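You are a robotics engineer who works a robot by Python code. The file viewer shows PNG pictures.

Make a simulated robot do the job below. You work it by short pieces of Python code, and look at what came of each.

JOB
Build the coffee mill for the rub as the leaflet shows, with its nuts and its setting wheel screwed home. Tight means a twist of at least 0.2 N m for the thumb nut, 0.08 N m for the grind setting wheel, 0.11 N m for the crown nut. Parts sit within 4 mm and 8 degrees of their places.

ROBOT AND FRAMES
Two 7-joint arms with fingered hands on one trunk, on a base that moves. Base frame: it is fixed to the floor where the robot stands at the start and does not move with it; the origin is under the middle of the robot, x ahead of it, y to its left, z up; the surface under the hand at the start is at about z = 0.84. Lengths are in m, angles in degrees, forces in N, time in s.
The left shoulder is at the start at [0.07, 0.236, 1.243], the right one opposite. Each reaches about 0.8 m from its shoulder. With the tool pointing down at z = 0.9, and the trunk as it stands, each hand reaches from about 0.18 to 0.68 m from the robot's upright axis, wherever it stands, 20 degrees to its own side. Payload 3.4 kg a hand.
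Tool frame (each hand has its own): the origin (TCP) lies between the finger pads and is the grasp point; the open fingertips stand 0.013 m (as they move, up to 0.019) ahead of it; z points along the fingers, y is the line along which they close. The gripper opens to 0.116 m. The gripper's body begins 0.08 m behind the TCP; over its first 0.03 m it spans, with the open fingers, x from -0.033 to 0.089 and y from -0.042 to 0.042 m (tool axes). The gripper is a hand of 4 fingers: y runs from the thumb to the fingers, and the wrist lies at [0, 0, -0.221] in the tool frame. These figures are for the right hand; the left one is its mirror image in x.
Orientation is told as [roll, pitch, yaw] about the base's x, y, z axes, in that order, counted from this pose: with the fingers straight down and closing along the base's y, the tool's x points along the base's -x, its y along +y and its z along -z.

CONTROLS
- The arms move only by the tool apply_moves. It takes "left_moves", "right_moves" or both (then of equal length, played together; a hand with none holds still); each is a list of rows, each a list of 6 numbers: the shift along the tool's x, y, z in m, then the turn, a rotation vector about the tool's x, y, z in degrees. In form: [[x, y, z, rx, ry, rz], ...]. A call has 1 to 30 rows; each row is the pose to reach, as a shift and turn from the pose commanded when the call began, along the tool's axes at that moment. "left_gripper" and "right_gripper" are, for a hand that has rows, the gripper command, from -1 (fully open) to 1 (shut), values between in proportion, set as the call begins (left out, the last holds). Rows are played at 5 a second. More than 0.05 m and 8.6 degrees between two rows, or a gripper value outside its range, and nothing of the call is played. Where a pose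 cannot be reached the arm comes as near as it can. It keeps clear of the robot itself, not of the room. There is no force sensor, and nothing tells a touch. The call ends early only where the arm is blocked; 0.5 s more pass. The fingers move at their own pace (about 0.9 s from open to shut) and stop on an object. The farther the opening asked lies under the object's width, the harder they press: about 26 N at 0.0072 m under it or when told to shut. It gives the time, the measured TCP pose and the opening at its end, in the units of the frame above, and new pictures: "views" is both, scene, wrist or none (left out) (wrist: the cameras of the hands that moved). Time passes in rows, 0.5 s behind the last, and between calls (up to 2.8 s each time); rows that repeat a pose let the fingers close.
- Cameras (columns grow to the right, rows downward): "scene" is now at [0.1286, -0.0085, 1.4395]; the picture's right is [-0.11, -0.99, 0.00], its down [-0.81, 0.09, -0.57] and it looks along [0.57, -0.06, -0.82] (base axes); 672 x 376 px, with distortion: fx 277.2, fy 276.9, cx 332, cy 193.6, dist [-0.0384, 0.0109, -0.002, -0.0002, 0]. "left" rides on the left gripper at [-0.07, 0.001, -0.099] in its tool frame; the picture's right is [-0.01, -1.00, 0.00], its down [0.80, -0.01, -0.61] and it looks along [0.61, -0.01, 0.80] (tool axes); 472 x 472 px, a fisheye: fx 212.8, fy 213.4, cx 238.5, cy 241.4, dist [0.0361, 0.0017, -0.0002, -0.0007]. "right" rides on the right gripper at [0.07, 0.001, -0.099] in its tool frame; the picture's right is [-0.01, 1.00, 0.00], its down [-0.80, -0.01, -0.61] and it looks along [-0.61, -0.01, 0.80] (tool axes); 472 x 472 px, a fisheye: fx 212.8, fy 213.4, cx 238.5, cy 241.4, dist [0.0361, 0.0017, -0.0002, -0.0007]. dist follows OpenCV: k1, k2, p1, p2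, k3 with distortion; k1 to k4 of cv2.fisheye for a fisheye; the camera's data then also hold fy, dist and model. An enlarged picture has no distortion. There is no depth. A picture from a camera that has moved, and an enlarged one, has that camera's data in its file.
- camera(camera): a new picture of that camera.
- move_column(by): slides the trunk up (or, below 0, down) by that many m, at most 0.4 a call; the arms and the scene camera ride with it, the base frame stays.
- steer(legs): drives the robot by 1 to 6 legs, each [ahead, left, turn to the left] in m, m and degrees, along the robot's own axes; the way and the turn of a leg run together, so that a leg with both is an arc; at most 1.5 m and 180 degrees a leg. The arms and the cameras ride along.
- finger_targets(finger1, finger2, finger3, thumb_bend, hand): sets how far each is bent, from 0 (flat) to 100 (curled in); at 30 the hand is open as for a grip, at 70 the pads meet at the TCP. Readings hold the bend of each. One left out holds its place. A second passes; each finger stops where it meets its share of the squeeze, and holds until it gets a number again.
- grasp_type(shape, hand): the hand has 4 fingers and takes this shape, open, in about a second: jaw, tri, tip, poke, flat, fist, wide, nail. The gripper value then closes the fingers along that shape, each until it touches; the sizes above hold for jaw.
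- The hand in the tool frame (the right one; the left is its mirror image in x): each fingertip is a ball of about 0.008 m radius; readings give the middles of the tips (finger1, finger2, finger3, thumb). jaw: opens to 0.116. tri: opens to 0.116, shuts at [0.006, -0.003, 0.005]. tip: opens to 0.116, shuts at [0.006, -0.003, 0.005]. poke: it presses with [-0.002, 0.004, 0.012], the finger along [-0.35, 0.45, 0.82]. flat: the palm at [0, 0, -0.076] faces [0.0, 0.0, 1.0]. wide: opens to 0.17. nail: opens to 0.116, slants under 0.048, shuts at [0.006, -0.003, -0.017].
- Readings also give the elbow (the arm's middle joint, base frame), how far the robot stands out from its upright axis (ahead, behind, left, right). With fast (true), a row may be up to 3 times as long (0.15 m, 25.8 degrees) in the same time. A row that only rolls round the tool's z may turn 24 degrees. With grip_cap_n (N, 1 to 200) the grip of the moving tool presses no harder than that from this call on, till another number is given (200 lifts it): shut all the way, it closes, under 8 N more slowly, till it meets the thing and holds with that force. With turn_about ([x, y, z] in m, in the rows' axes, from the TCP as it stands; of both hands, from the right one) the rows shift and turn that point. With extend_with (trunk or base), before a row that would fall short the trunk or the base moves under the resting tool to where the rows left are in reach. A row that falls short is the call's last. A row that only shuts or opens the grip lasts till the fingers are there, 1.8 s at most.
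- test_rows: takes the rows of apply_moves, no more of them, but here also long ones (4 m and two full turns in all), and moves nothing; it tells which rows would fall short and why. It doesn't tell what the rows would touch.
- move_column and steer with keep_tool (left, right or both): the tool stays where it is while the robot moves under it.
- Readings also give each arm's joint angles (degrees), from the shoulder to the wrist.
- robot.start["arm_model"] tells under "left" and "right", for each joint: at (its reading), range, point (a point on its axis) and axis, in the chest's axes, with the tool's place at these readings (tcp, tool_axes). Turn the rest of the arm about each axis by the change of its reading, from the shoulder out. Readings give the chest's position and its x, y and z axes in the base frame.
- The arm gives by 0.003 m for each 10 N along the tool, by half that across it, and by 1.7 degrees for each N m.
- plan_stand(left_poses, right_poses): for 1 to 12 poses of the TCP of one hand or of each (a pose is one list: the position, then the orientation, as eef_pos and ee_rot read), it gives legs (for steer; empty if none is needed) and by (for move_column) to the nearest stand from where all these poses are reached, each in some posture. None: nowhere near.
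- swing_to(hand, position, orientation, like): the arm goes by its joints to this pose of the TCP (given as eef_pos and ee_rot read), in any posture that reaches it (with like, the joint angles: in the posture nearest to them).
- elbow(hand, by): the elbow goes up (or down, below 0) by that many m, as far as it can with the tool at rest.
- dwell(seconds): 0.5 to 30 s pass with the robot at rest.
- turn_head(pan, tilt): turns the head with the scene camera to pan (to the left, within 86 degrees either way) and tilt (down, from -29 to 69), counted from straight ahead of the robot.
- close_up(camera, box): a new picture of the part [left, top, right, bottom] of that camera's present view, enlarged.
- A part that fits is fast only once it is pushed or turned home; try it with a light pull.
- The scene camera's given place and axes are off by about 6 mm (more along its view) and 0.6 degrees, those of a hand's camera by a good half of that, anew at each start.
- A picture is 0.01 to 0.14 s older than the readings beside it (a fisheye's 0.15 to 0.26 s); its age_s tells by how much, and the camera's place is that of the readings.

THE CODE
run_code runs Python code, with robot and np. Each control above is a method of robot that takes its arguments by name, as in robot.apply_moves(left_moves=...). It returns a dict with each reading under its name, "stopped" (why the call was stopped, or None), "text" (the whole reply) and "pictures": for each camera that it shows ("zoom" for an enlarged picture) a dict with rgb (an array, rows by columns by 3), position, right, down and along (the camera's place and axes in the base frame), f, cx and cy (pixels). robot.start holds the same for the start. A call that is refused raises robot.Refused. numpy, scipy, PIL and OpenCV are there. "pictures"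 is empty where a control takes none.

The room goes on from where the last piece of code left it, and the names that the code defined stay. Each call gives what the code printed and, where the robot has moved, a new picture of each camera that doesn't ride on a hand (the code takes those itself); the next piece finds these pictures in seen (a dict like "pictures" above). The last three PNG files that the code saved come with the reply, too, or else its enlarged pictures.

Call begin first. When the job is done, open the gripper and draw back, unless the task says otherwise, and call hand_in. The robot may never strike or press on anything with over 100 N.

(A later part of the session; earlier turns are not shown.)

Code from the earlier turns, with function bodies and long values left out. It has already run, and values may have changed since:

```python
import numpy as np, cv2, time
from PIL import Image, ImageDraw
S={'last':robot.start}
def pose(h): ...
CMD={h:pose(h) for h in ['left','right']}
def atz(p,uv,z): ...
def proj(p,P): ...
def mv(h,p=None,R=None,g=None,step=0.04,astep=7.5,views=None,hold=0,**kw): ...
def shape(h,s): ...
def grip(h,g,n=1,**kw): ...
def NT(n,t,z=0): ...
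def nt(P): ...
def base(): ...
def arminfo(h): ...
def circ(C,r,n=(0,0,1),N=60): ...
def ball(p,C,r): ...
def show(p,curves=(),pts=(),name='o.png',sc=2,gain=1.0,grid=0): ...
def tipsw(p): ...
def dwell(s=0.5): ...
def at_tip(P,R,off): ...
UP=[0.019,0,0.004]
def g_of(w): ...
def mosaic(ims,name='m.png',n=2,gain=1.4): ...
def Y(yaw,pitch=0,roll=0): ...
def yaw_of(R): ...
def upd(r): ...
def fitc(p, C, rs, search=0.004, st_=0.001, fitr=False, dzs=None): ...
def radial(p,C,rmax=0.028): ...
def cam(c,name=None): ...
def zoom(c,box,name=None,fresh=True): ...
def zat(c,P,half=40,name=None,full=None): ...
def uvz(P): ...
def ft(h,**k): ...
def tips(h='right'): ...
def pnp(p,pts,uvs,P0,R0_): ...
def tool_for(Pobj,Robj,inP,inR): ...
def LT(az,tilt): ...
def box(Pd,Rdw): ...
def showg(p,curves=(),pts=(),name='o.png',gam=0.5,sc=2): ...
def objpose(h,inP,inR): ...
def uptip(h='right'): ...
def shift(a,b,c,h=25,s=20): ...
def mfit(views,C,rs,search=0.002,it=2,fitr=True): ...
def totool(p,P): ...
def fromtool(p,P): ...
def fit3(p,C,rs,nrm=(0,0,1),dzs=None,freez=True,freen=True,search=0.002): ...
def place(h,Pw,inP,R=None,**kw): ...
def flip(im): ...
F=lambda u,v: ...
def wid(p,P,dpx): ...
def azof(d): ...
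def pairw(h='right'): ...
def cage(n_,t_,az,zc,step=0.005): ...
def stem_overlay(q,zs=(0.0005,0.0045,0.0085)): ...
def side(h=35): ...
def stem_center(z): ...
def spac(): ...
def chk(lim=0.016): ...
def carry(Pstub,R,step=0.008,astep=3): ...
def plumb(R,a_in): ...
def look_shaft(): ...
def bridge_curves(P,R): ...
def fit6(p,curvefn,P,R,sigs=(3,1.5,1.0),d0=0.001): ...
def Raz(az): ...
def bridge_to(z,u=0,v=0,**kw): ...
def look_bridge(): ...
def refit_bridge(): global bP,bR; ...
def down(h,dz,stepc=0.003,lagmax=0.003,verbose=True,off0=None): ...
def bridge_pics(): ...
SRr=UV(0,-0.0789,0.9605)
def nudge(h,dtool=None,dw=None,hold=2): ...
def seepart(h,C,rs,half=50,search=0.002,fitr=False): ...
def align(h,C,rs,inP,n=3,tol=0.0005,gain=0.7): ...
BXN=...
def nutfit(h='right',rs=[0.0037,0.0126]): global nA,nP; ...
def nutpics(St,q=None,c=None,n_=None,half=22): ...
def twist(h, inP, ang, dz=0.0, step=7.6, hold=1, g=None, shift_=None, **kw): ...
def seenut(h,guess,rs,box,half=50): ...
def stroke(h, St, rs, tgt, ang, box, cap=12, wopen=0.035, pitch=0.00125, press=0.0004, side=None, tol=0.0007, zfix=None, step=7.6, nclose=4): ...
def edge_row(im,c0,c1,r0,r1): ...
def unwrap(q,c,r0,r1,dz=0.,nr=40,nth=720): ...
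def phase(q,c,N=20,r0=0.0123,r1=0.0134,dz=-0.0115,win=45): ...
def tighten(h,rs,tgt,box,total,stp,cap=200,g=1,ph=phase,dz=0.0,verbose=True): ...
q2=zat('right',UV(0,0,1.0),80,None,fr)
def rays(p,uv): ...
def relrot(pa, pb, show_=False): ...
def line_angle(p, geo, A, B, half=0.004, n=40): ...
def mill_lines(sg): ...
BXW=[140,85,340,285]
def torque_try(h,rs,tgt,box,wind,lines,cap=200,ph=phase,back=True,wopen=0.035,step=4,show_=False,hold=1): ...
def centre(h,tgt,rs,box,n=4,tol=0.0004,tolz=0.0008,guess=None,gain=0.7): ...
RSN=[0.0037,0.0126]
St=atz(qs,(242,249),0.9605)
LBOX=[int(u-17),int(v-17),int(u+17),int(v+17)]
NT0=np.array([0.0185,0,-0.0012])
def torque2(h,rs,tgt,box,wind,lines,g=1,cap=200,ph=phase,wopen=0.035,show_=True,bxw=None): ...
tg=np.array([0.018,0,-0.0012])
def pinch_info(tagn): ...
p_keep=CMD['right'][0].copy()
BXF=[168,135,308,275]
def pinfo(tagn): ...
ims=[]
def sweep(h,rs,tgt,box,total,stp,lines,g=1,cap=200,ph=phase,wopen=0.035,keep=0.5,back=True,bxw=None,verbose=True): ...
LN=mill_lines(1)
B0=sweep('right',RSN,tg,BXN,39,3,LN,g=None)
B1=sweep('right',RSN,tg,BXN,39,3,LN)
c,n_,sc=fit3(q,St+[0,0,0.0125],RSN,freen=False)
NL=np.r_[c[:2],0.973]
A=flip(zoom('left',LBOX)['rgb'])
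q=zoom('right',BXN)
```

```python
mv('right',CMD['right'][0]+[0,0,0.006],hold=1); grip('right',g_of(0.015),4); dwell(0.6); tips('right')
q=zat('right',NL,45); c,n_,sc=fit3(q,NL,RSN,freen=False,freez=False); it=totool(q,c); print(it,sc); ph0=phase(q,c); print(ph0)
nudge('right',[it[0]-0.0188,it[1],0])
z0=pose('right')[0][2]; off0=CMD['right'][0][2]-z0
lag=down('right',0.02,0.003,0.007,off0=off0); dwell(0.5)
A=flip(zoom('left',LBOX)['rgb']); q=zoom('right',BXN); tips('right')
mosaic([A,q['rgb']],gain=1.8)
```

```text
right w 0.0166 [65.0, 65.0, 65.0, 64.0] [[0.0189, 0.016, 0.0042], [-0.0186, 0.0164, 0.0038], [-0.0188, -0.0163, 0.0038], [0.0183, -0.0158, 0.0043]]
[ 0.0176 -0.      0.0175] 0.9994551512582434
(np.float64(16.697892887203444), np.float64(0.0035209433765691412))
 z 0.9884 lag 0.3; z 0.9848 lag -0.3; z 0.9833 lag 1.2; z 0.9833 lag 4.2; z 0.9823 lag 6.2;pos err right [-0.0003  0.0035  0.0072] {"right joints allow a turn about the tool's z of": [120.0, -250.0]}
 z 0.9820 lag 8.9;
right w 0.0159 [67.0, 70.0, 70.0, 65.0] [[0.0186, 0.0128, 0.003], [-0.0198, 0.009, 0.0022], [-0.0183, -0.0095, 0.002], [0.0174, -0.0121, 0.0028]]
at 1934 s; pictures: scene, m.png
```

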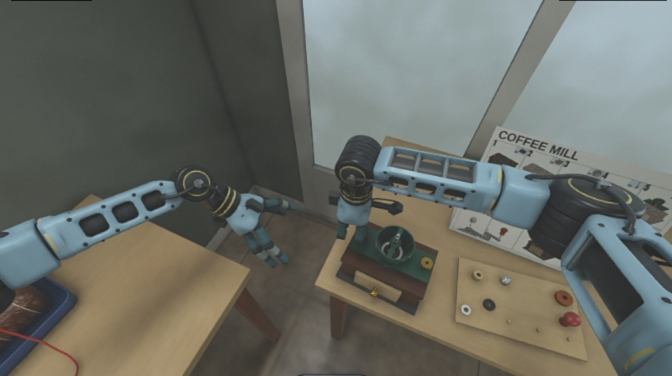

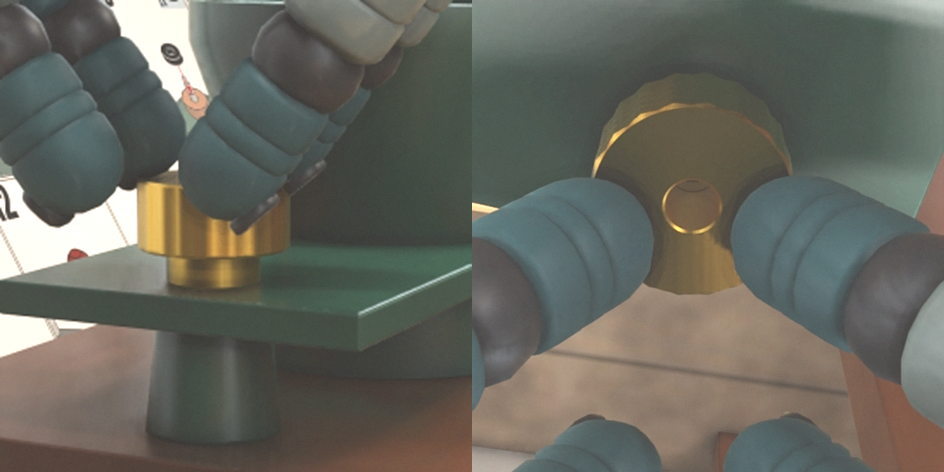

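```python
PT=np.array([0.0188,0,0.009])
for k in range(3):
    twist('right',PT,-10,0,step=5,hold=2); dwell(0.4)
    q=zoom('right',BXN); c,n_,sc=fit3(q,NL,RSN,freen=False,freez=False); print('in',np.round(totool(q,c),4),'phase',np.round(phase(q,c),3),'lag',round(yaw_of(pose('right')[1])-yaw_of(CMD['right'][1]),2),'dz',round(pose('right')[0][2]-CMD['right'][0][2],4),S['last']['right_bend'])
A=flip(zoom('left',LBOX)['rgb'])
mv('right',CMD['right'][0]+[0,0,0.016],step=0.006); dwell(0.6)
twist('right',PT,30,0,hold=2); dwell(0.6)
q2=zoom('right',BXN); c,n_,sc=fit3(q2,NL,RSN,freen=False,freez=False); print(uvz(c),phase(q2,c)); tips('right')
mosaic([A,q['rgb'],flip(zoom('left',LBOX)['rgb']),q2['rgb']],gain=1.8)
```

```text
Traceback (most recent call last):
  File "code181", line 3, in <module>
    twist('right',PT,-10,0,step=5,hold=2); dwell(0.4)
                                           ~~~~~^^^^^
  File "code30", line 2, in dwell
    def dwell(s=0.5): return upd(robot.dwell(seconds=s))
                                 ~~~~~~~~~~~^^^^^^^^^^^
Refused: 0.4 is not a number from 0.5 to 30
at 1935 s; pictures: scene
```

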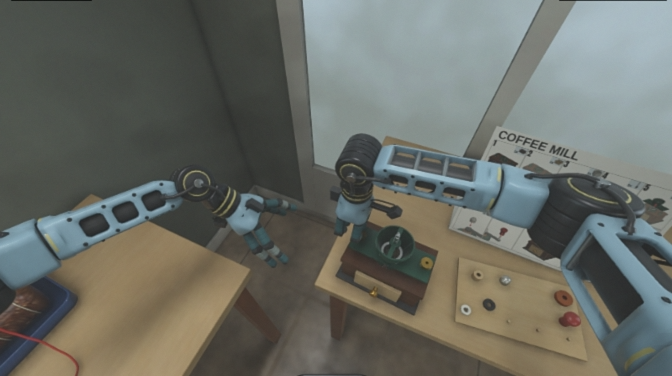

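```python
for k in range(3):
    if k: twist('right',PT,-10,0,step=5,hold=2)
    dwell(0.5)
    q=zoom('right',BXN); c,n_,sc=fit3(q,NL,RSN,freen=False,freez=False); print('in',np.round(totool(q,c),4),'phase',np.round(phase(q,c),3),'lag',round(yaw_of(pose('right')[1])-yaw_of(CMD['right'][1]),2),'dz',round(pose('right')[0][2]-CMD['right'][0][2],4),S['last']['right_bend'])
A=flip(zoom('left',LBOX)['rgb'])
mv('right',CMD['right'][0]+[0,0,0.016],step=0.006); dwell(0.6)
twist('right',PT,30,0,hold=2); dwell(0.6)
q2=zoom('right',BXN); c,n_,sc=fit3(q2,NL,RSN,freen=False,freez=False); print(uvz(c),phase(q2,c)); tips('right')
mosaic([A,q['rgb'],flip(zoom('left',LBOX)['rgb']),q2['rgb']],gain=1.8)
```

```text
in [0.0193 0.0002 0.0098] phase [16.685  0.003] lag 0.26 dz 0.0086 [67.0, 71.0, 71.0, 65.0]
in [0.0201 0.0002 0.0098] phase [15.391  0.003] lag 0.36 dz 0.0074 [67.0, 68.0, 68.0, 65.0]
in [ 0.0206 -0.0002  0.0101] phase [15.661  0.003] lag 0.26 dz 0.0075 [68.0, 70.0, 70.0, 65.0]
[0.0006 0.0786 0.973 ] (np.float64(16.56823849631488), np.float64(0.004312094075309968))
right w 0.0137 [65.0, 65.0, 65.0, 66.0] [[0.0192, 0.0149, 0.0048], [-0.0191, 0.015, 0.0049], [-0.0193, -0.0147, 0.005], [0.0182, -0.0155, 0.0044]]
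at 1943 s; pictures: scene, m.png
```

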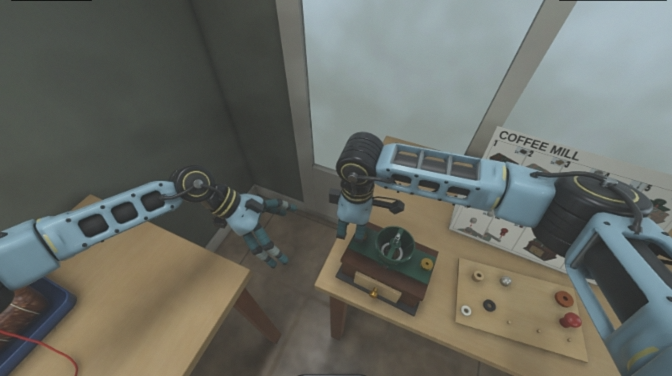

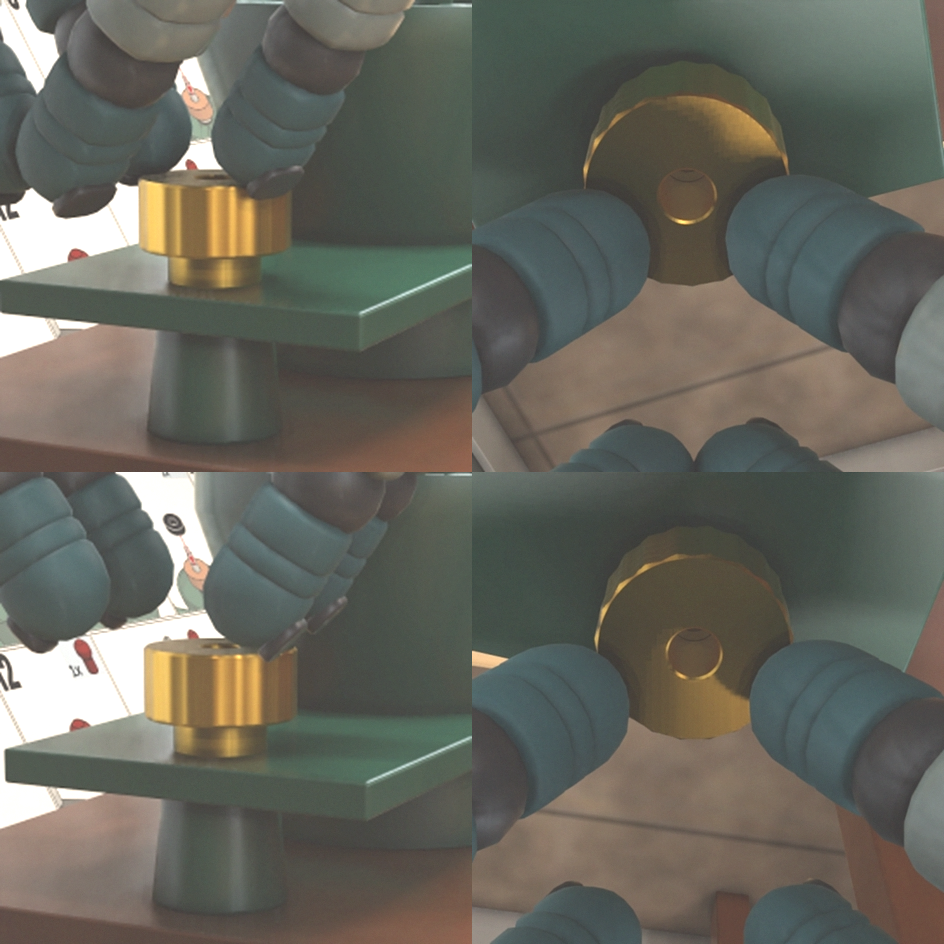

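```python
def press_twist(h,NC,rs,w,lagmax,total=30,ph=phase,x0=0.0186,side=True,stp=10):
    grip(h,g_of(w),4); dwell(0.6)
    q=zoom(h,BXN); c,n_,sc=fit3(q,NC,rs,freen=False,freez=False); it=totool(q,c); print('start',np.round(it,4),np.round(ph(q,c),3),'pair',round(pairw(h),4))
    nudge(h,[it[0]-x0,it[1],0]); p0=CMD[h][0].copy()
    lag=down(h,0.03,0.0035,lagmax-0.002); dwell(0.5); A=flip(zoom('left',LBOX)['rgb']) if side else None
    for k in range(int(total/stp)+1):
        if k: twist(h,PT,-stp,0,step=5,hold=2)
        dwell(0.5)
        q=zoom(h,BXN); c,n_,sc=fit3(q,NC,rs,freen=False,freez=False); print('in',np.round(totool(q,c),4),'phase',np.round(ph(q,c),3),'lag',round(yaw_of(pose(h)[1])-yaw_of(CMD[h][1]),2),'dz',round(pose(h)[0][2]-CMD[h][0][2],4),S['last'][h+'_bend'])
    B=flip(zoom('left',LBOX)['rgb']) if side else None
    mv(h,np.r_[CMD[h][0][:2],p0[2]],step=0.006); dwell(0.6); print('released lag',round(yaw_of(pose(h)[1])-yaw_of(CMD[h][1]),2))
    twist(h,PT,total,0,hold=2); dwell(0.6)
    q2=zoom(h,BXN); c,n_,sc=fit3(q2,NC,rs,freen=False,freez=False); print('end',uvz(c),np.round(ph(q2,c),3))
    mosaic([A,q['rgb'],B,q2['rgb']] if side else [q['rgb'],q2['rgb']],gain=1.8)
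press_twist('right',NL,RSN,0.018,0.0135)
```

```text
start [0.0192 0.0006 0.0175] [16.208  0.003] pair 0.0183
 z 0.9863 lag -1.8; z 0.9848 lag 0.2; z 0.9820 lag 0.9; z 0.9770 lag -0.6; z 0.9746 lag 0.5; z 0.9719 lag 1.3; z 0.9702 lag 3.1; z 0.9672 lag 3.6;pos err right [0.0001 0.0027 0.0061] {"right joints allow a turn about the tool's z of": [120.0, -250.0]}
 z 0.9669 lag 5.3;
in [ 0.0188  0.0001 -0.0048] phase [16.608  0.004] lag 0.06 dz 0.0063 [63.0, 64.0, 64.0, 64.0]
in [ 0.018   0.0005 -0.004 ] phase [16.204  0.003] lag 0.56 dz 0.0081 [63.0, 64.0, 64.0, 64.0]
in [ 0.0177  0.0003 -0.0039] phase [16.048  0.003] lag 0.86 dz 0.009 [63.0, 64.0, 64.0, 64.0]
in [ 0.0149  0.0003 -0.0042] phase [15.528  0.003] lag 0.56 dz 0.0075 [63.0, 64.0, 64.0, 64.0]
released lag 0.06
end [0.0014 0.0789 0.973 ] [16.145  0.003]
at 1967 s; pictures: scene, m.png
```

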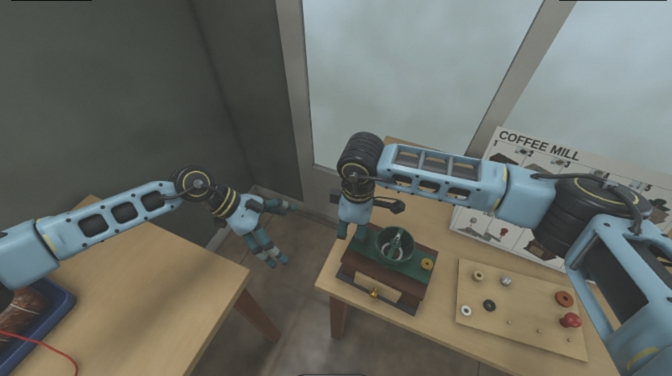

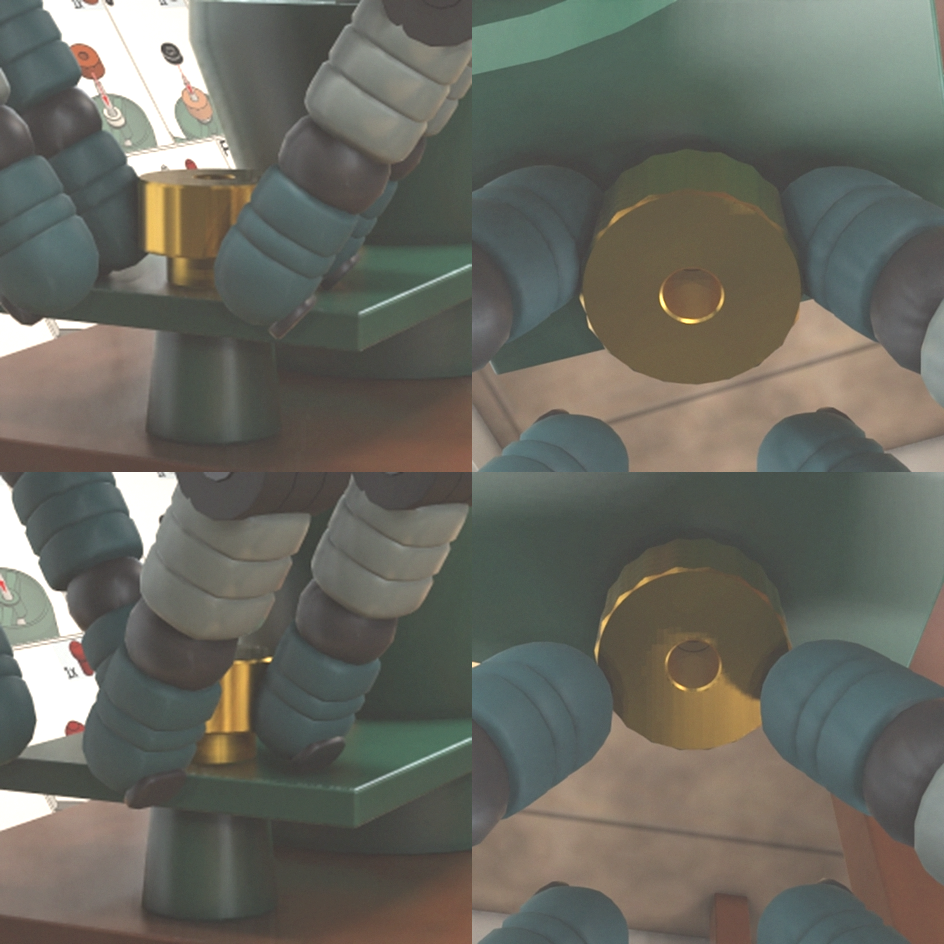

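```python
press_twist('right',NL,RSN,0.0135,0.0135)
```

```text
start [0.0179 0.0005 0.0166] [16.206  0.003] pair 0.0135
 z 0.9863 lag 0.3; z 0.9851 lag 2.6; z 0.9846 lag 5.6;pos err right [-0.0005  0.0027  0.0076] {"right joints allow a turn about the tool's z of": [120.0, -250.0]}
 z 0.9844 lag 8.9;pos err right [0.0014 0.0037 0.0095] {"right joints allow a turn about the tool's z of": [120.0, -250.0]}
 z 0.9828 lag 10.8; z 0.9704 lag 1.9; z 0.9686 lag 3.6; z 0.9678 lag 6.3;pos err right [0.0005 0.0025 0.0068] {"right joints allow a turn about the tool's z of": [120.0, -250.0]}
 z 0.9676 lag 8.1;
in [ 0.0185  0.0003 -0.0052] phase [16.452  0.003] lag 0.06 dz 0.0068 [63.0, 72.0, 72.0, 63.0]
in [ 0.0177  0.0003 -0.0043] phase [16.282  0.004] lag 0.46 dz 0.0078 [63.0, 72.0, 72.0, 63.0]
in [ 0.0185  0.0002 -0.0051] phase [15.767  0.003] lag 0.86 dz 0.0062 [63.0, 72.0, 72.0, 63.0]
in [ 0.0215  0.0004 -0.0049] phase [15.434  0.003] lag 0.56 dz 0.0067 [63.0, 72.0, 72.0, 63.0]
released lag 0.06
end [0.0002 0.0792 0.973 ] [16.107  0.003]
at 1989 s; pictures: scene, m.png
```

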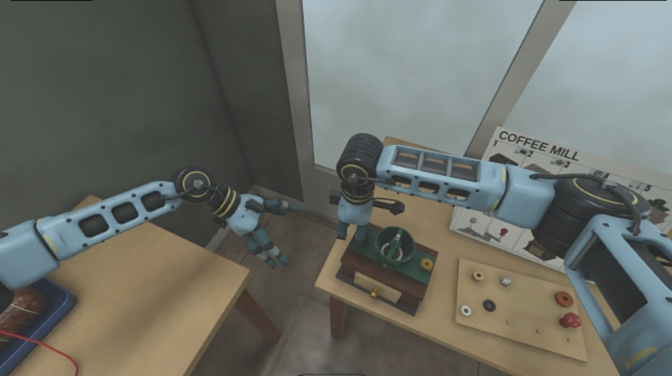

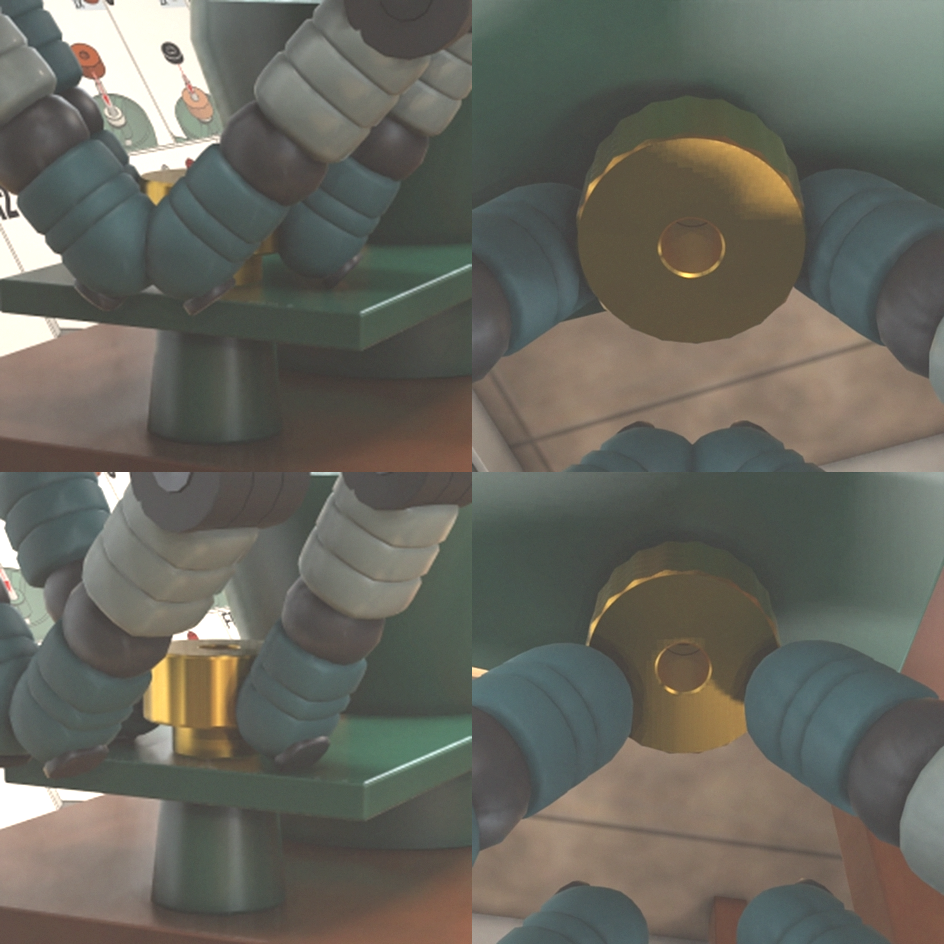

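```python
def topoff(h,rs,tgt,box,yaws,wind=30,ph=phase,wopen=0.035,cap=200,step=6,N=20,g=1):
    for yw in yaws:
        d=(yw-yaw_of(CMD[h][1])+180)%360-180
        if abs(d)>0.1: twist(h,tgt,d,0,hold=2)
        dwell(0.5); it=tgt
        for k in range(4):
            q,c,it,sc=seenut(h,it,rs,box); e=it-tgt
            if np.abs(e[:2]).max()<0.0005 and abs(e[2])<0.001 or k==3: break
            nudge(h,e*0.7)
        p0=ph(q,c)[0]; grip(h,g,6,grip_cap_n=cap); twist(h,tgt,-wind,0,step=step,hold=1)
        lagy=yaw_of(pose(h)[1])-yaw_of(CMD[h][1]); w=pairw(h); q,c,it1,sc=seenut(h,it,rs,box)
        grip(h,g_of(wopen),4); dwell(0.6); lag2=yaw_of(pose(h)[1])-yaw_of(CMD[h][1]); q,c,it2,sc=seenut(h,it,rs,box); p2=ph(q,c)[0]
        print(f'yaw {yw} x0 {it[0]:.4f} phase {p0:.1f}->{p2:.1f} turned {(p0-p2+3)%(360/N)-3:.1f} lag {lagy:.2f}/{lag2:.2f} pair {w:.4f} x1 {it1[0]:.4f} open {pairw(h):.4f}')
mv('right',CMD['right'][0]+[0,0,0.02],step=0.02); twist('right',NT0,87-yaw_of(CMD['right'][1]),0); shape('right','jaw'); grip('right',g_of(0.035),5)
place('right',NL,tg,step=0.01)
topoff('right',RSN,tg,BXN,[100,106,112,103,109])
```

```text
yaw 100 x0 0.0176 phase 15.8->15.4 turned 0.4 lag 0.26/0.06 pair 0.0173 x1 0.0126 open 0.0353
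yaw 106 x0 0.0177 phase 16.2->15.2 turned 1.1 lag 0.16/-0.04 pair 0.0180 x1 0.0202 open 0.0335
yaw 112 x0 0.0177 phase 15.1->14.9 turned 0.2 lag 0.56/-0.04 pair 0.0180 x1 0.0169 open 0.0347
yaw 103 x0 0.0181 phase 15.4->14.3 turned 1.1 lag 0.56/0.16 pair 0.0173 x1 0.0193 open 0.0347
yaw 109 x0 0.0180 phase 14.4->14.2 turned 0.1 lag 0.66/0.06 pair 0.0184 x1 0.0178 open 0.0334
at 2048 s; pictures: scene, 3362_zoom.png, 3366_zoom.png, 3370_zoom.png
```

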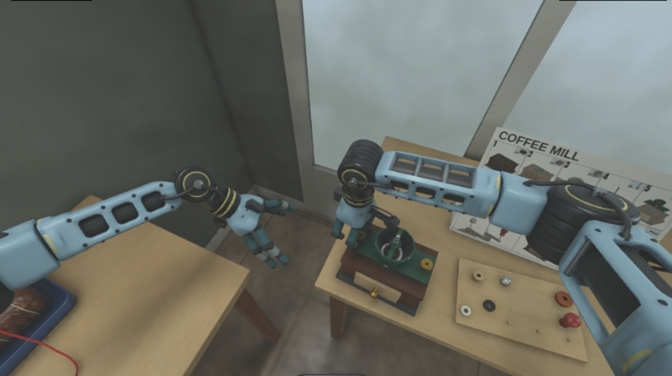

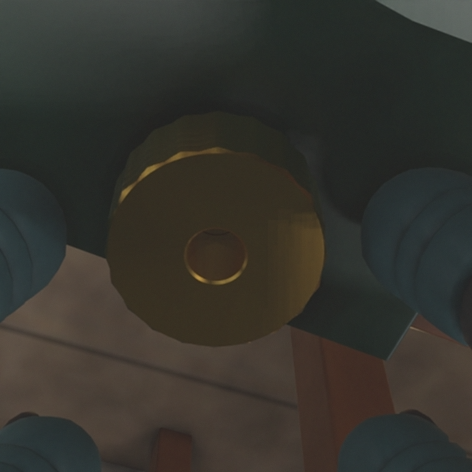

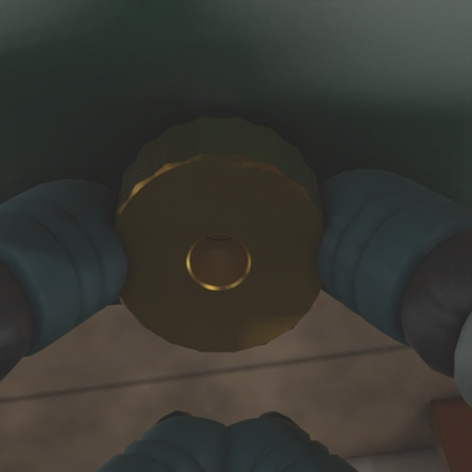

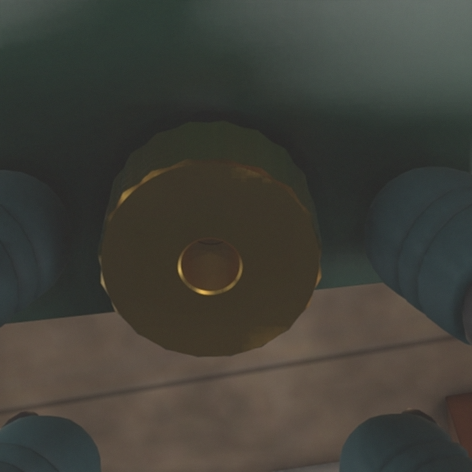

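```python
mv('right',CMD['right'][0]+[0,0,0.05],Y(87),step=0.015)
mv('right',NT(0.575,0.42,1.03)); mv('right',NT(0.58,0.22,1.03)); mv('right',NT(0.54,0.13,1.02),Y(120))
mv('left',NT(0.335,0.52,0.975),Y(140,37))
r=upd(robot.steer(legs=[[0,0,-14]])); dwell(0.5)
for hh in ['left','right']: CMD[hh]=pose(hh)
print(r['robot x, y, heading'],nt(base()[0]),r['stopped']); arminfo('right'); arminfo('left')
mv('right',NT(0.48,0.06,1.01),Y(190)); mv('right',NT(0.48,0.10,1.015),Y(270))
NR=np.r_[SRr[:2],0.973]
mv('right',at_tip(NR+[0,0,0.04],Y(270),tg)); dwell(0.7)
q=zat('right',NR,45); c,n_,sc=fit3(q,NR,RSN,freen=False,freez=False,search=0.004); print(uvz(c),sc,phase(q,c)); NR=c
show(q,[circ(c,0.0126)],gain=1.5);
```

```text
[0.1347, 0.2484, -10.8] [0.0364 0.2802 0.    ] None
tcp [0.4912 0.0187 1.0196] wrist [0.4876 0.017  1.2427] elbow [ 0.2693 -0.1865  1.3045] clr 0.338 [65.0, 79.0, -79.9, 116.7, -100.8, 79.1, 32.3]
tcp [0.3856 0.4435 0.9761] wrist [0.3045 0.5511 1.1533] elbow [0.1228 0.7782 1.2443] clr 0.577 [46.7, 66.8, -83.4, 129.4, -126.9, 38.6, 93.2]
[ 0.0001 -0.0787  0.973 ] 1.7921597221445582 (np.float64(10.986253947411013), np.float64(0.004318337195982094))
at 2067 s; pictures: scene, o.png
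```

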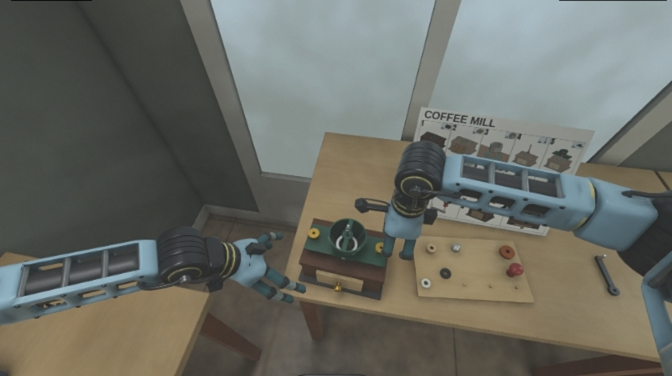

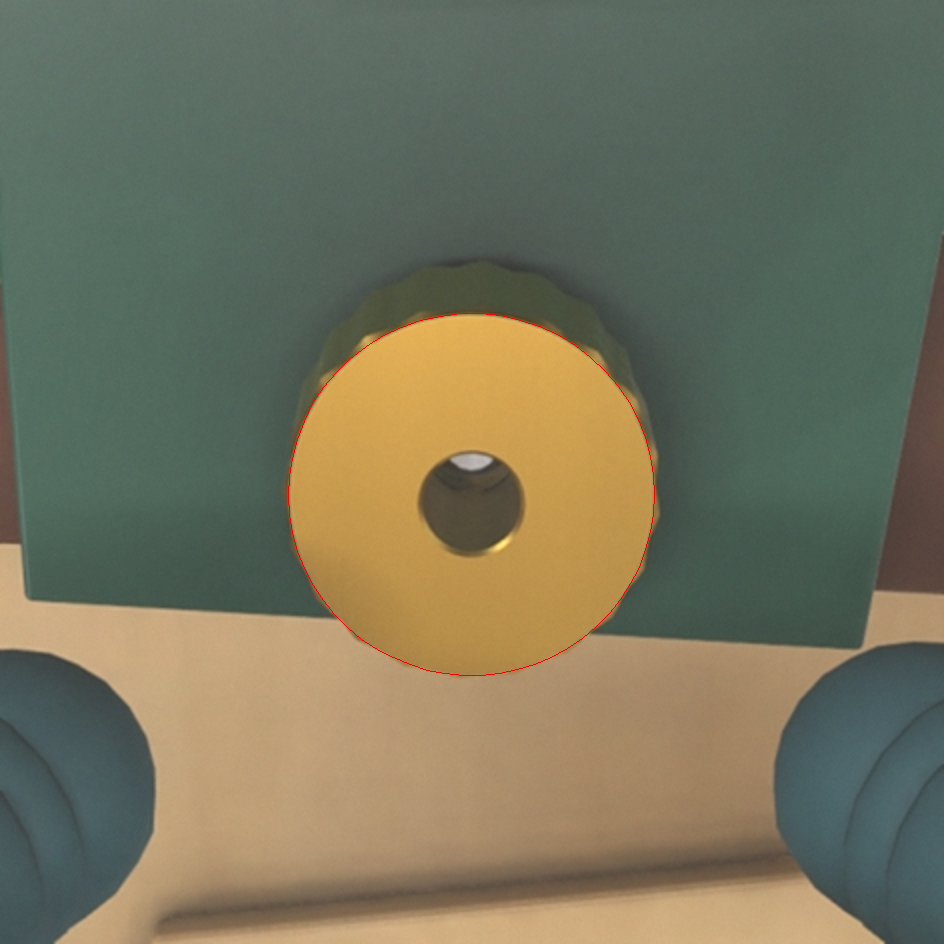

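```python
place('right',NR,tg,step=0.01)
topoff('right',RSN,tg,BXN,[280,286,292,283,289,295])
```

```text
yaw 280 x0 0.0183 phase 11.2->8.4 turned 2.8 lag 0.16/-0.14 pair 0.0180 x1 0.0227 open 0.0367
yaw 286 x0 0.0183 phase 7.8->8.2 turned -0.4 lag 0.46/0.16 pair 0.0169 x1 0.0231 open 0.0355
yaw 292 x0 0.0183 phase 8.0->7.7 turned 0.4 lag -0.04/-0.04 pair 0.0161 x1 0.0232 open 0.0352
yaw 283 x0 0.0184 phase 7.9->11.7 turned 14.2 lag 0.56/-0.04 pair 0.0178 x1 0.0178 open 0.0363
yaw 289 x0 0.0184 phase 11.7->11.9 turned -0.1 lag 0.56/-0.04 pair 0.0184 x1 0.0173 open 0.0345
yaw 295 x0 0.0181 phase 11.6->7.1 turned 4.5 lag 0.16/-0.04 pair 0.0185 x1 0.0220 open 0.0363
at 2137 s; pictures: scene, 3503_zoom.png, 3507_zoom.png, 3511_zoom.png
```

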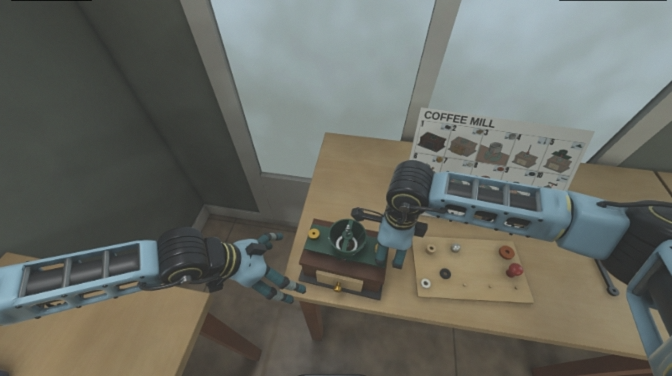

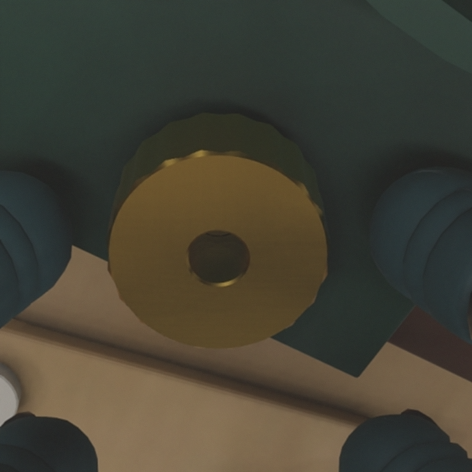

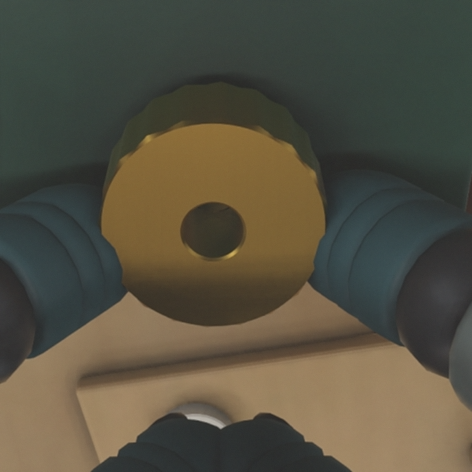

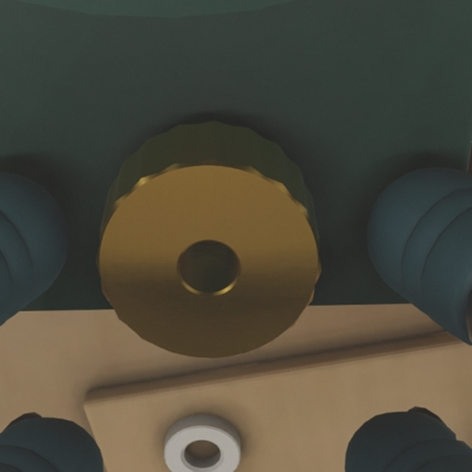

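```python
topoff('right',RSN,np.array([0.0177,0,-0.0012]),BXN,[283,280,286,289,292,283])
```

```text
yaw 283 x0 0.0174 phase 7.7->7.0 turned 0.7 lag 0.36/-0.14 pair 0.0183 x1 0.0173 open 0.0361
yaw 280 x0 0.0179 phase 7.1->7.2 turned -0.0 lag -0.04/0.06 pair 0.0171 x1 0.0202 open 0.0356
yaw 286 x0 0.0179 phase 7.0->7.3 turned -0.3 lag 0.36/-0.04 pair 0.0195 x1 0.0163 open 0.0362
yaw 289 x0 0.0172 phase 6.7->6.7 turned -0.0 lag 0.06/-0.24 pair 0.0145 x1 0.0189 open 0.0352
yaw 292 x0 0.0178 phase 6.3->6.7 turned -0.4 lag 0.06/-0.14 pair 0.0178 x1 0.0226 open 0.0350
yaw 283 x0 0.0181 phase 6.4->6.1 turned 0.3 lag 0.26/0.06 pair 0.0188 x1 0.0194 open 0.0366
at 2200 s; pictures: scene, 3616_zoom.png, 3620_zoom.png, 3624_zoom.png
```

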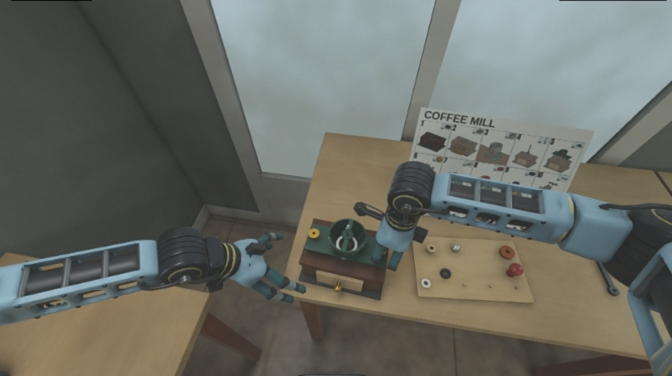

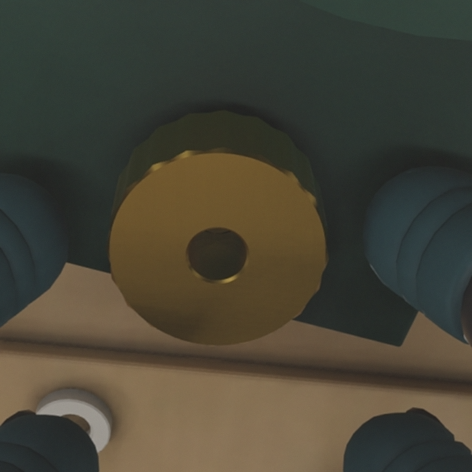

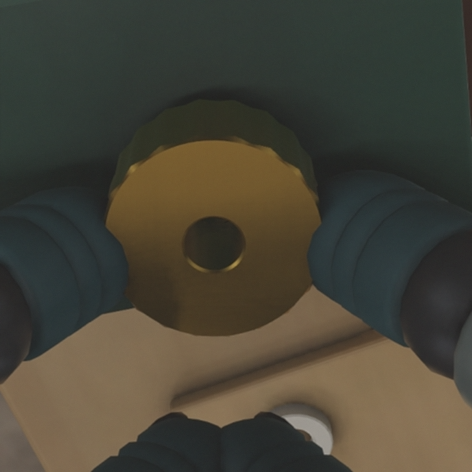

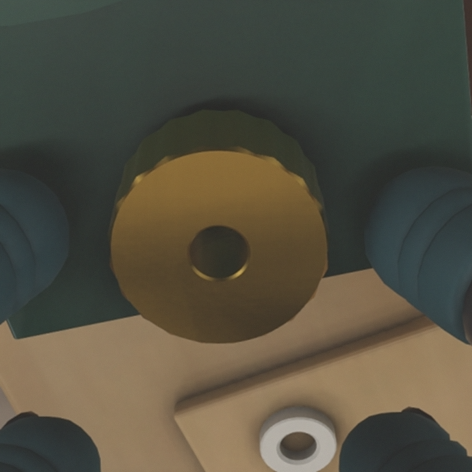

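```python
mv('right',CMD['right'][0]+[0,0,0.04],Y(270),step=0.015)
mv('right',NT(0.47,0.06,1.0),Y(270)); mv('right',NT(0.46,0.06,0.98),Y(180)); 
WW=NT(0.448,0.111,0.8528); BW=NT(0.4826,0.060,0.8511)
mv('right',at_tip(WW+[0,0,0.06],Y(135),UP),Y(135)); dwell(0.7)
fr=cam('right'); qa=zat('right',WW,30,None,fr); qb=zat('right',BW,30,None,fr); qc=zat('right',NT(0.46,0.09,0.848),110,None,fr)
Cw,rs,sc=fitc(qa,WW,[0.0115],0.003,0.001,True); print(nt(Cw),rs,sc,radial(qa,Cw,0.016))
Cb,rs,sc=fitc(qb,BW,[0.0148],0.003,0.001,True); print(nt(Cb),rs,sc,radial(qb,Cb,0.02))
mosaic([fr['rgb'],qc['rgb'],qa['rgb'],np.clip(qb['rgb']*1.6,0,255)],gain=1.3)
```

```text
[0.4476 0.1108 0.8528] [0.0116] 1.9223490247913069 [(np.float64(0.0043), np.float64(0.82)), (np.float64(0.0056), np.float64(1.91)), (np.float64(0.0067), np.float64(0.73)), (np.float64(0.0116), np.float64(1.92))]
[0.4826 0.0592 0.8511] [0.0143] 1.704562757885287 [(np.float64(0.0043), np.float64(0.44)), (np.float64(0.0057), np.float64(0.7)), (np.float64(0.0067), np.float64(0.56)), (np.float64(0.0143), np.float64(1.66))]
at 2208 s; pictures: scene, m.png
```

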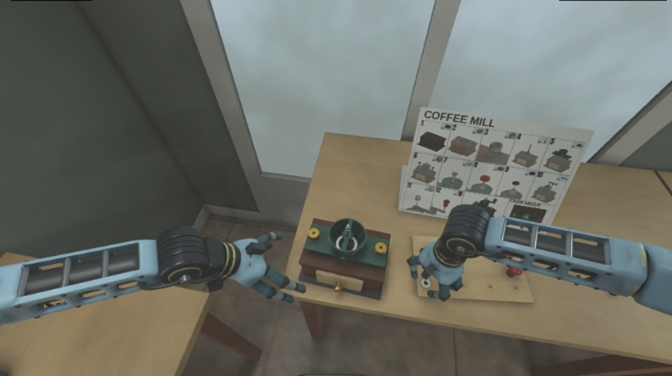

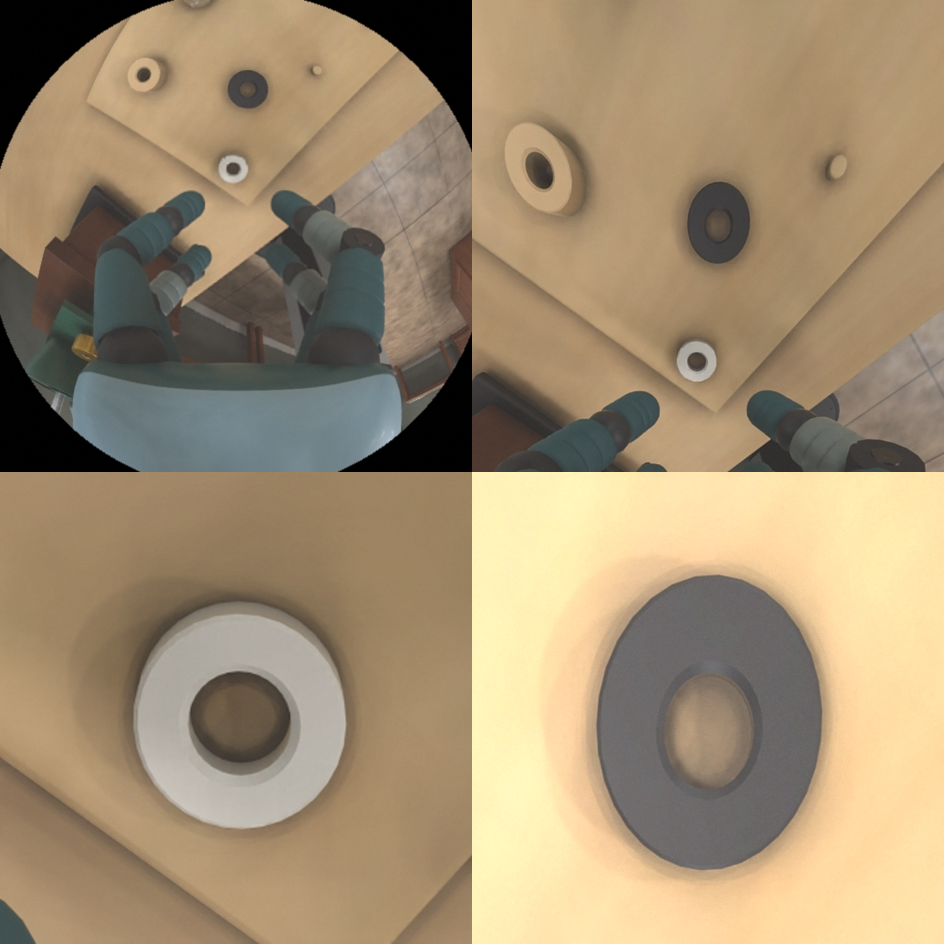

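```python
TC=atz(qc,(245,410),0.848); print('corner',nt(TC), nt(atz(qc,(0,241),0.848)), nt(atz(qc,(471,168),0.848)))
shape('right','nail')
for w in (0.045,0.02,0.033):
    grip('right',g_of(w),5,grip_cap_n=5); dwell(0.5); tips('right')
fr=cam('right'); s=zat('scene',pose('right')[0]+[0,0,0.03],50)
mosaic([fr['rgb'],np.array(Image.fromarray(s['rgb']).resize((839,472)))[:,183:655]])
```

```text
corner [0.4149 0.1257 0.848 ] [0.5626 0.1447 0.848 ] [ 0.4276 -0.0204  0.848 ]
right w 0.0453 [59.0, 59.0, 59.0, 48.0] [[0.0194, 0.0264, -0.0141], [-0.0189, 0.0278, -0.014], [-0.0184, -0.027, -0.0149], [0.0191, -0.0279, -0.0143]]
right w 0.0197 [69.0, 69.0, 68.0, 48.0] [[0.0186, 0.0184, -0.0175], [-0.0192, 0.0177, -0.0163], [-0.0193, -0.0181, -0.0176], [0.018, -0.0184, -0.0169]]
right w 0.0329 [62.0, 62.0, 62.0, 48.0] [[0.0194, 0.0252, -0.0165], [-0.0193, 0.0249, -0.0167], [-0.0187, -0.0237, -0.0166], [0.0183, -0.024, -0.016]]
at 2216 s; pictures: scene, m.png
```

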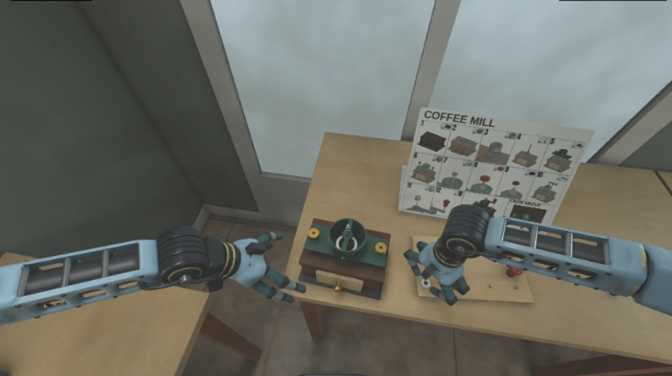

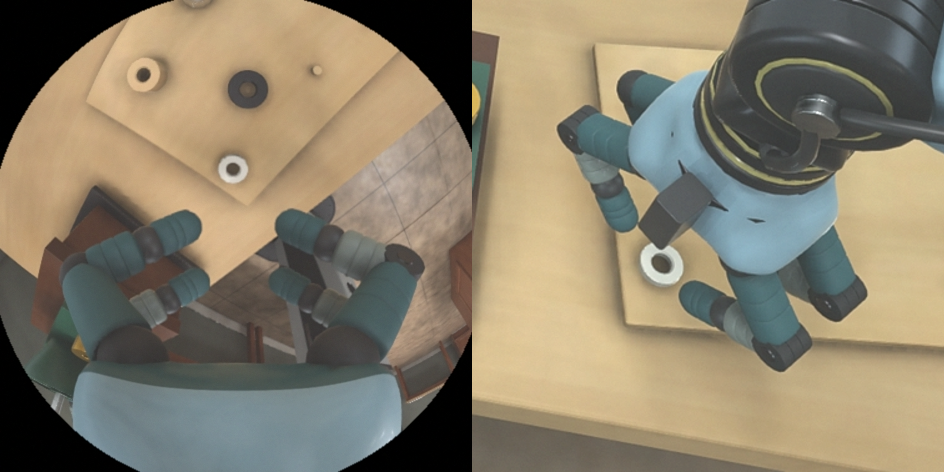

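```python
RSW=[0.0056,0.0116]
Rw_=Y(120)
place('right',Cw,np.array([0.0183,0,0.004]),Rw_,step=0.02)
place('right',Cw,np.array([0.0183,0,-0.006]),Rw_,step=0.005); dwell(0.5)
f_=cam('right'); u,v=proj(f_,fromtool(f_,[0.0183,0,-0.009])); BXV=[int(u-55),int(v-55),int(u+55),int(v+55)]
q,c,it=centre('right',np.array([0.0183,0,-0.006]),RSW,BXV,n=3,tolz=0.002)
lag=down('right',0.008,0.0015,0.0012); dwell(0.5)
q,c,it,sc=seenut('right',[0.0183,0,-0.01],RSW,BXV); print(it,sc); tips('right')
s=zat('scene',Cw,32)
mosaic([show(q,[circ(c,0.0116)]+[ball(q,t_,0.008) for t_ in tipsw(q)],name=None,sc=1),np.array(Image.fromarray(s['rgb']).resize((839,472)))[:,183:655]])
```

```text
in tool [ 0.019  -0.0008 -0.0067] 1.72
  in tool [ 0.0177 -0.0002 -0.0071] 1.75
  in tool [ 0.0177 -0.0003 -0.0066] 1.76
  in tool [ 0.0178 -0.0003 -0.0066] 1.68
 z 0.8453 lag 1.0; z 0.8452 lag 2.4;
[ 0.0178 -0.0005 -0.0086] 1.724456594275472
right w 0.0329 [62.0, 62.0, 62.0, 48.0] [[0.0194, 0.0252, -0.0165], [-0.0193, 0.0249, -0.0167], [-0.0187, -0.0237, -0.0166], [0.0183, -0.024, -0.016]]
at 2231 s; pictures: scene, m.png
```

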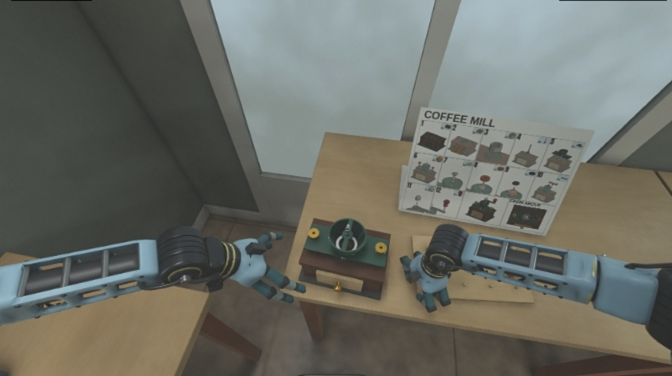

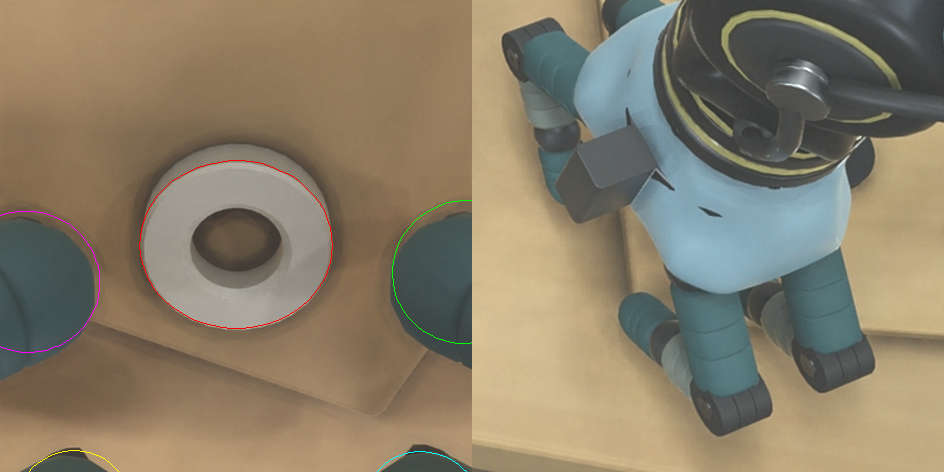

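```python
lag=down('right',0.0015,0.0015,0.003)
if lag>0.0008: mv('right',CMD['right'][0]+[0,0,0.0025],hold=1)
print(pose('right')[0][2],CMD['right'][0][2])
grip('right',1,12,grip_cap_n=5); dwell(0.6); tips('right')
q,c,it,sc=seenut('right',it,RSW,BXV); print(it,sc,pose('right')[0][2])
s=zat('scene',Cw,32)
mosaic([show(q,[circ(c,0.0116)]+[ball(q,t_,0.008) for t_ in tipsw(q)],name=None,sc=1),np.array(Image.fromarray(s['rgb']).resize((839,472)))[:,183:655]])
```

```text
z 0.8435 lag -0.2;
0.8435 0.8425527344966952
right w 0.0079 [71.0, 76.0, 77.0, 48.0] [[0.019, 0.0141, -0.0176], [-0.0192, 0.0068, -0.0178], [-0.0186, -0.0064, -0.0183], [0.0183, -0.014, -0.0184]]
[ 0.0175  0.0002 -0.0093] 1.1971225792833091 0.8427
at 2236 s; pictures: scene, m.png
```

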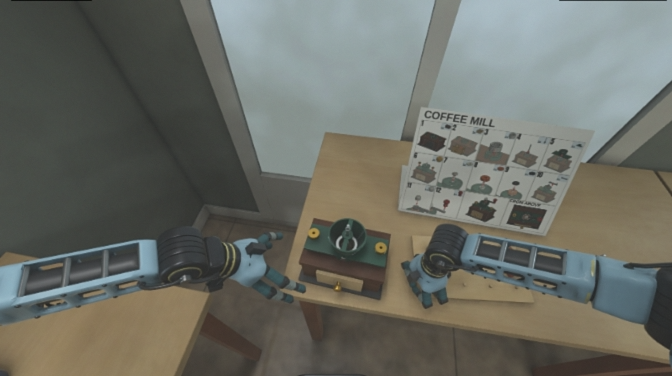

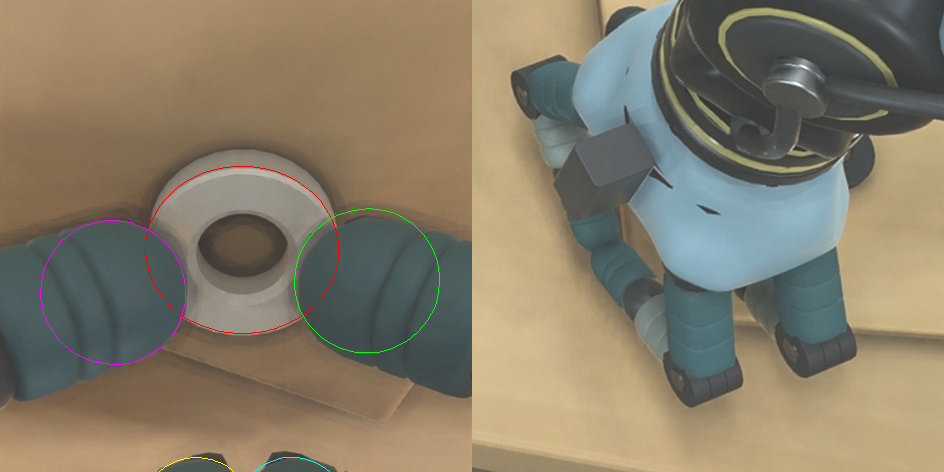

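```python
mv('right',CMD['right'][0]+[0,0,0.008],step=0.004); dwell(0.7); tips('right')
q=zoom('right',BXV); c,n_,sc=fit3(q,fromtool(q,it),RSW); print(totool(q,c),n_,sc,c[2])
s=zat('scene',Cw,32)
mosaic([show(q,[circ(c,0.0116,n_),circ(c,0.0056,n_)],name=None,sc=1),np.array(Image.fromarray(s['rgb']).resize((839,472)))[:,183:655]])
```

```text
right w 0.0076 [71.0, 76.0, 77.0, 48.0] [[0.0187, 0.014, -0.0162], [-0.0192, 0.0068, -0.0178], [-0.0186, -0.0064, -0.0183], [0.0183, -0.014, -0.0184]]
[ 0.0166  0.0005 -0.0075] [-0.0069 -0.0584  0.9983] 1.0494007963573406 0.8579808827900909
at 2238 s; pictures: scene, m.png
```

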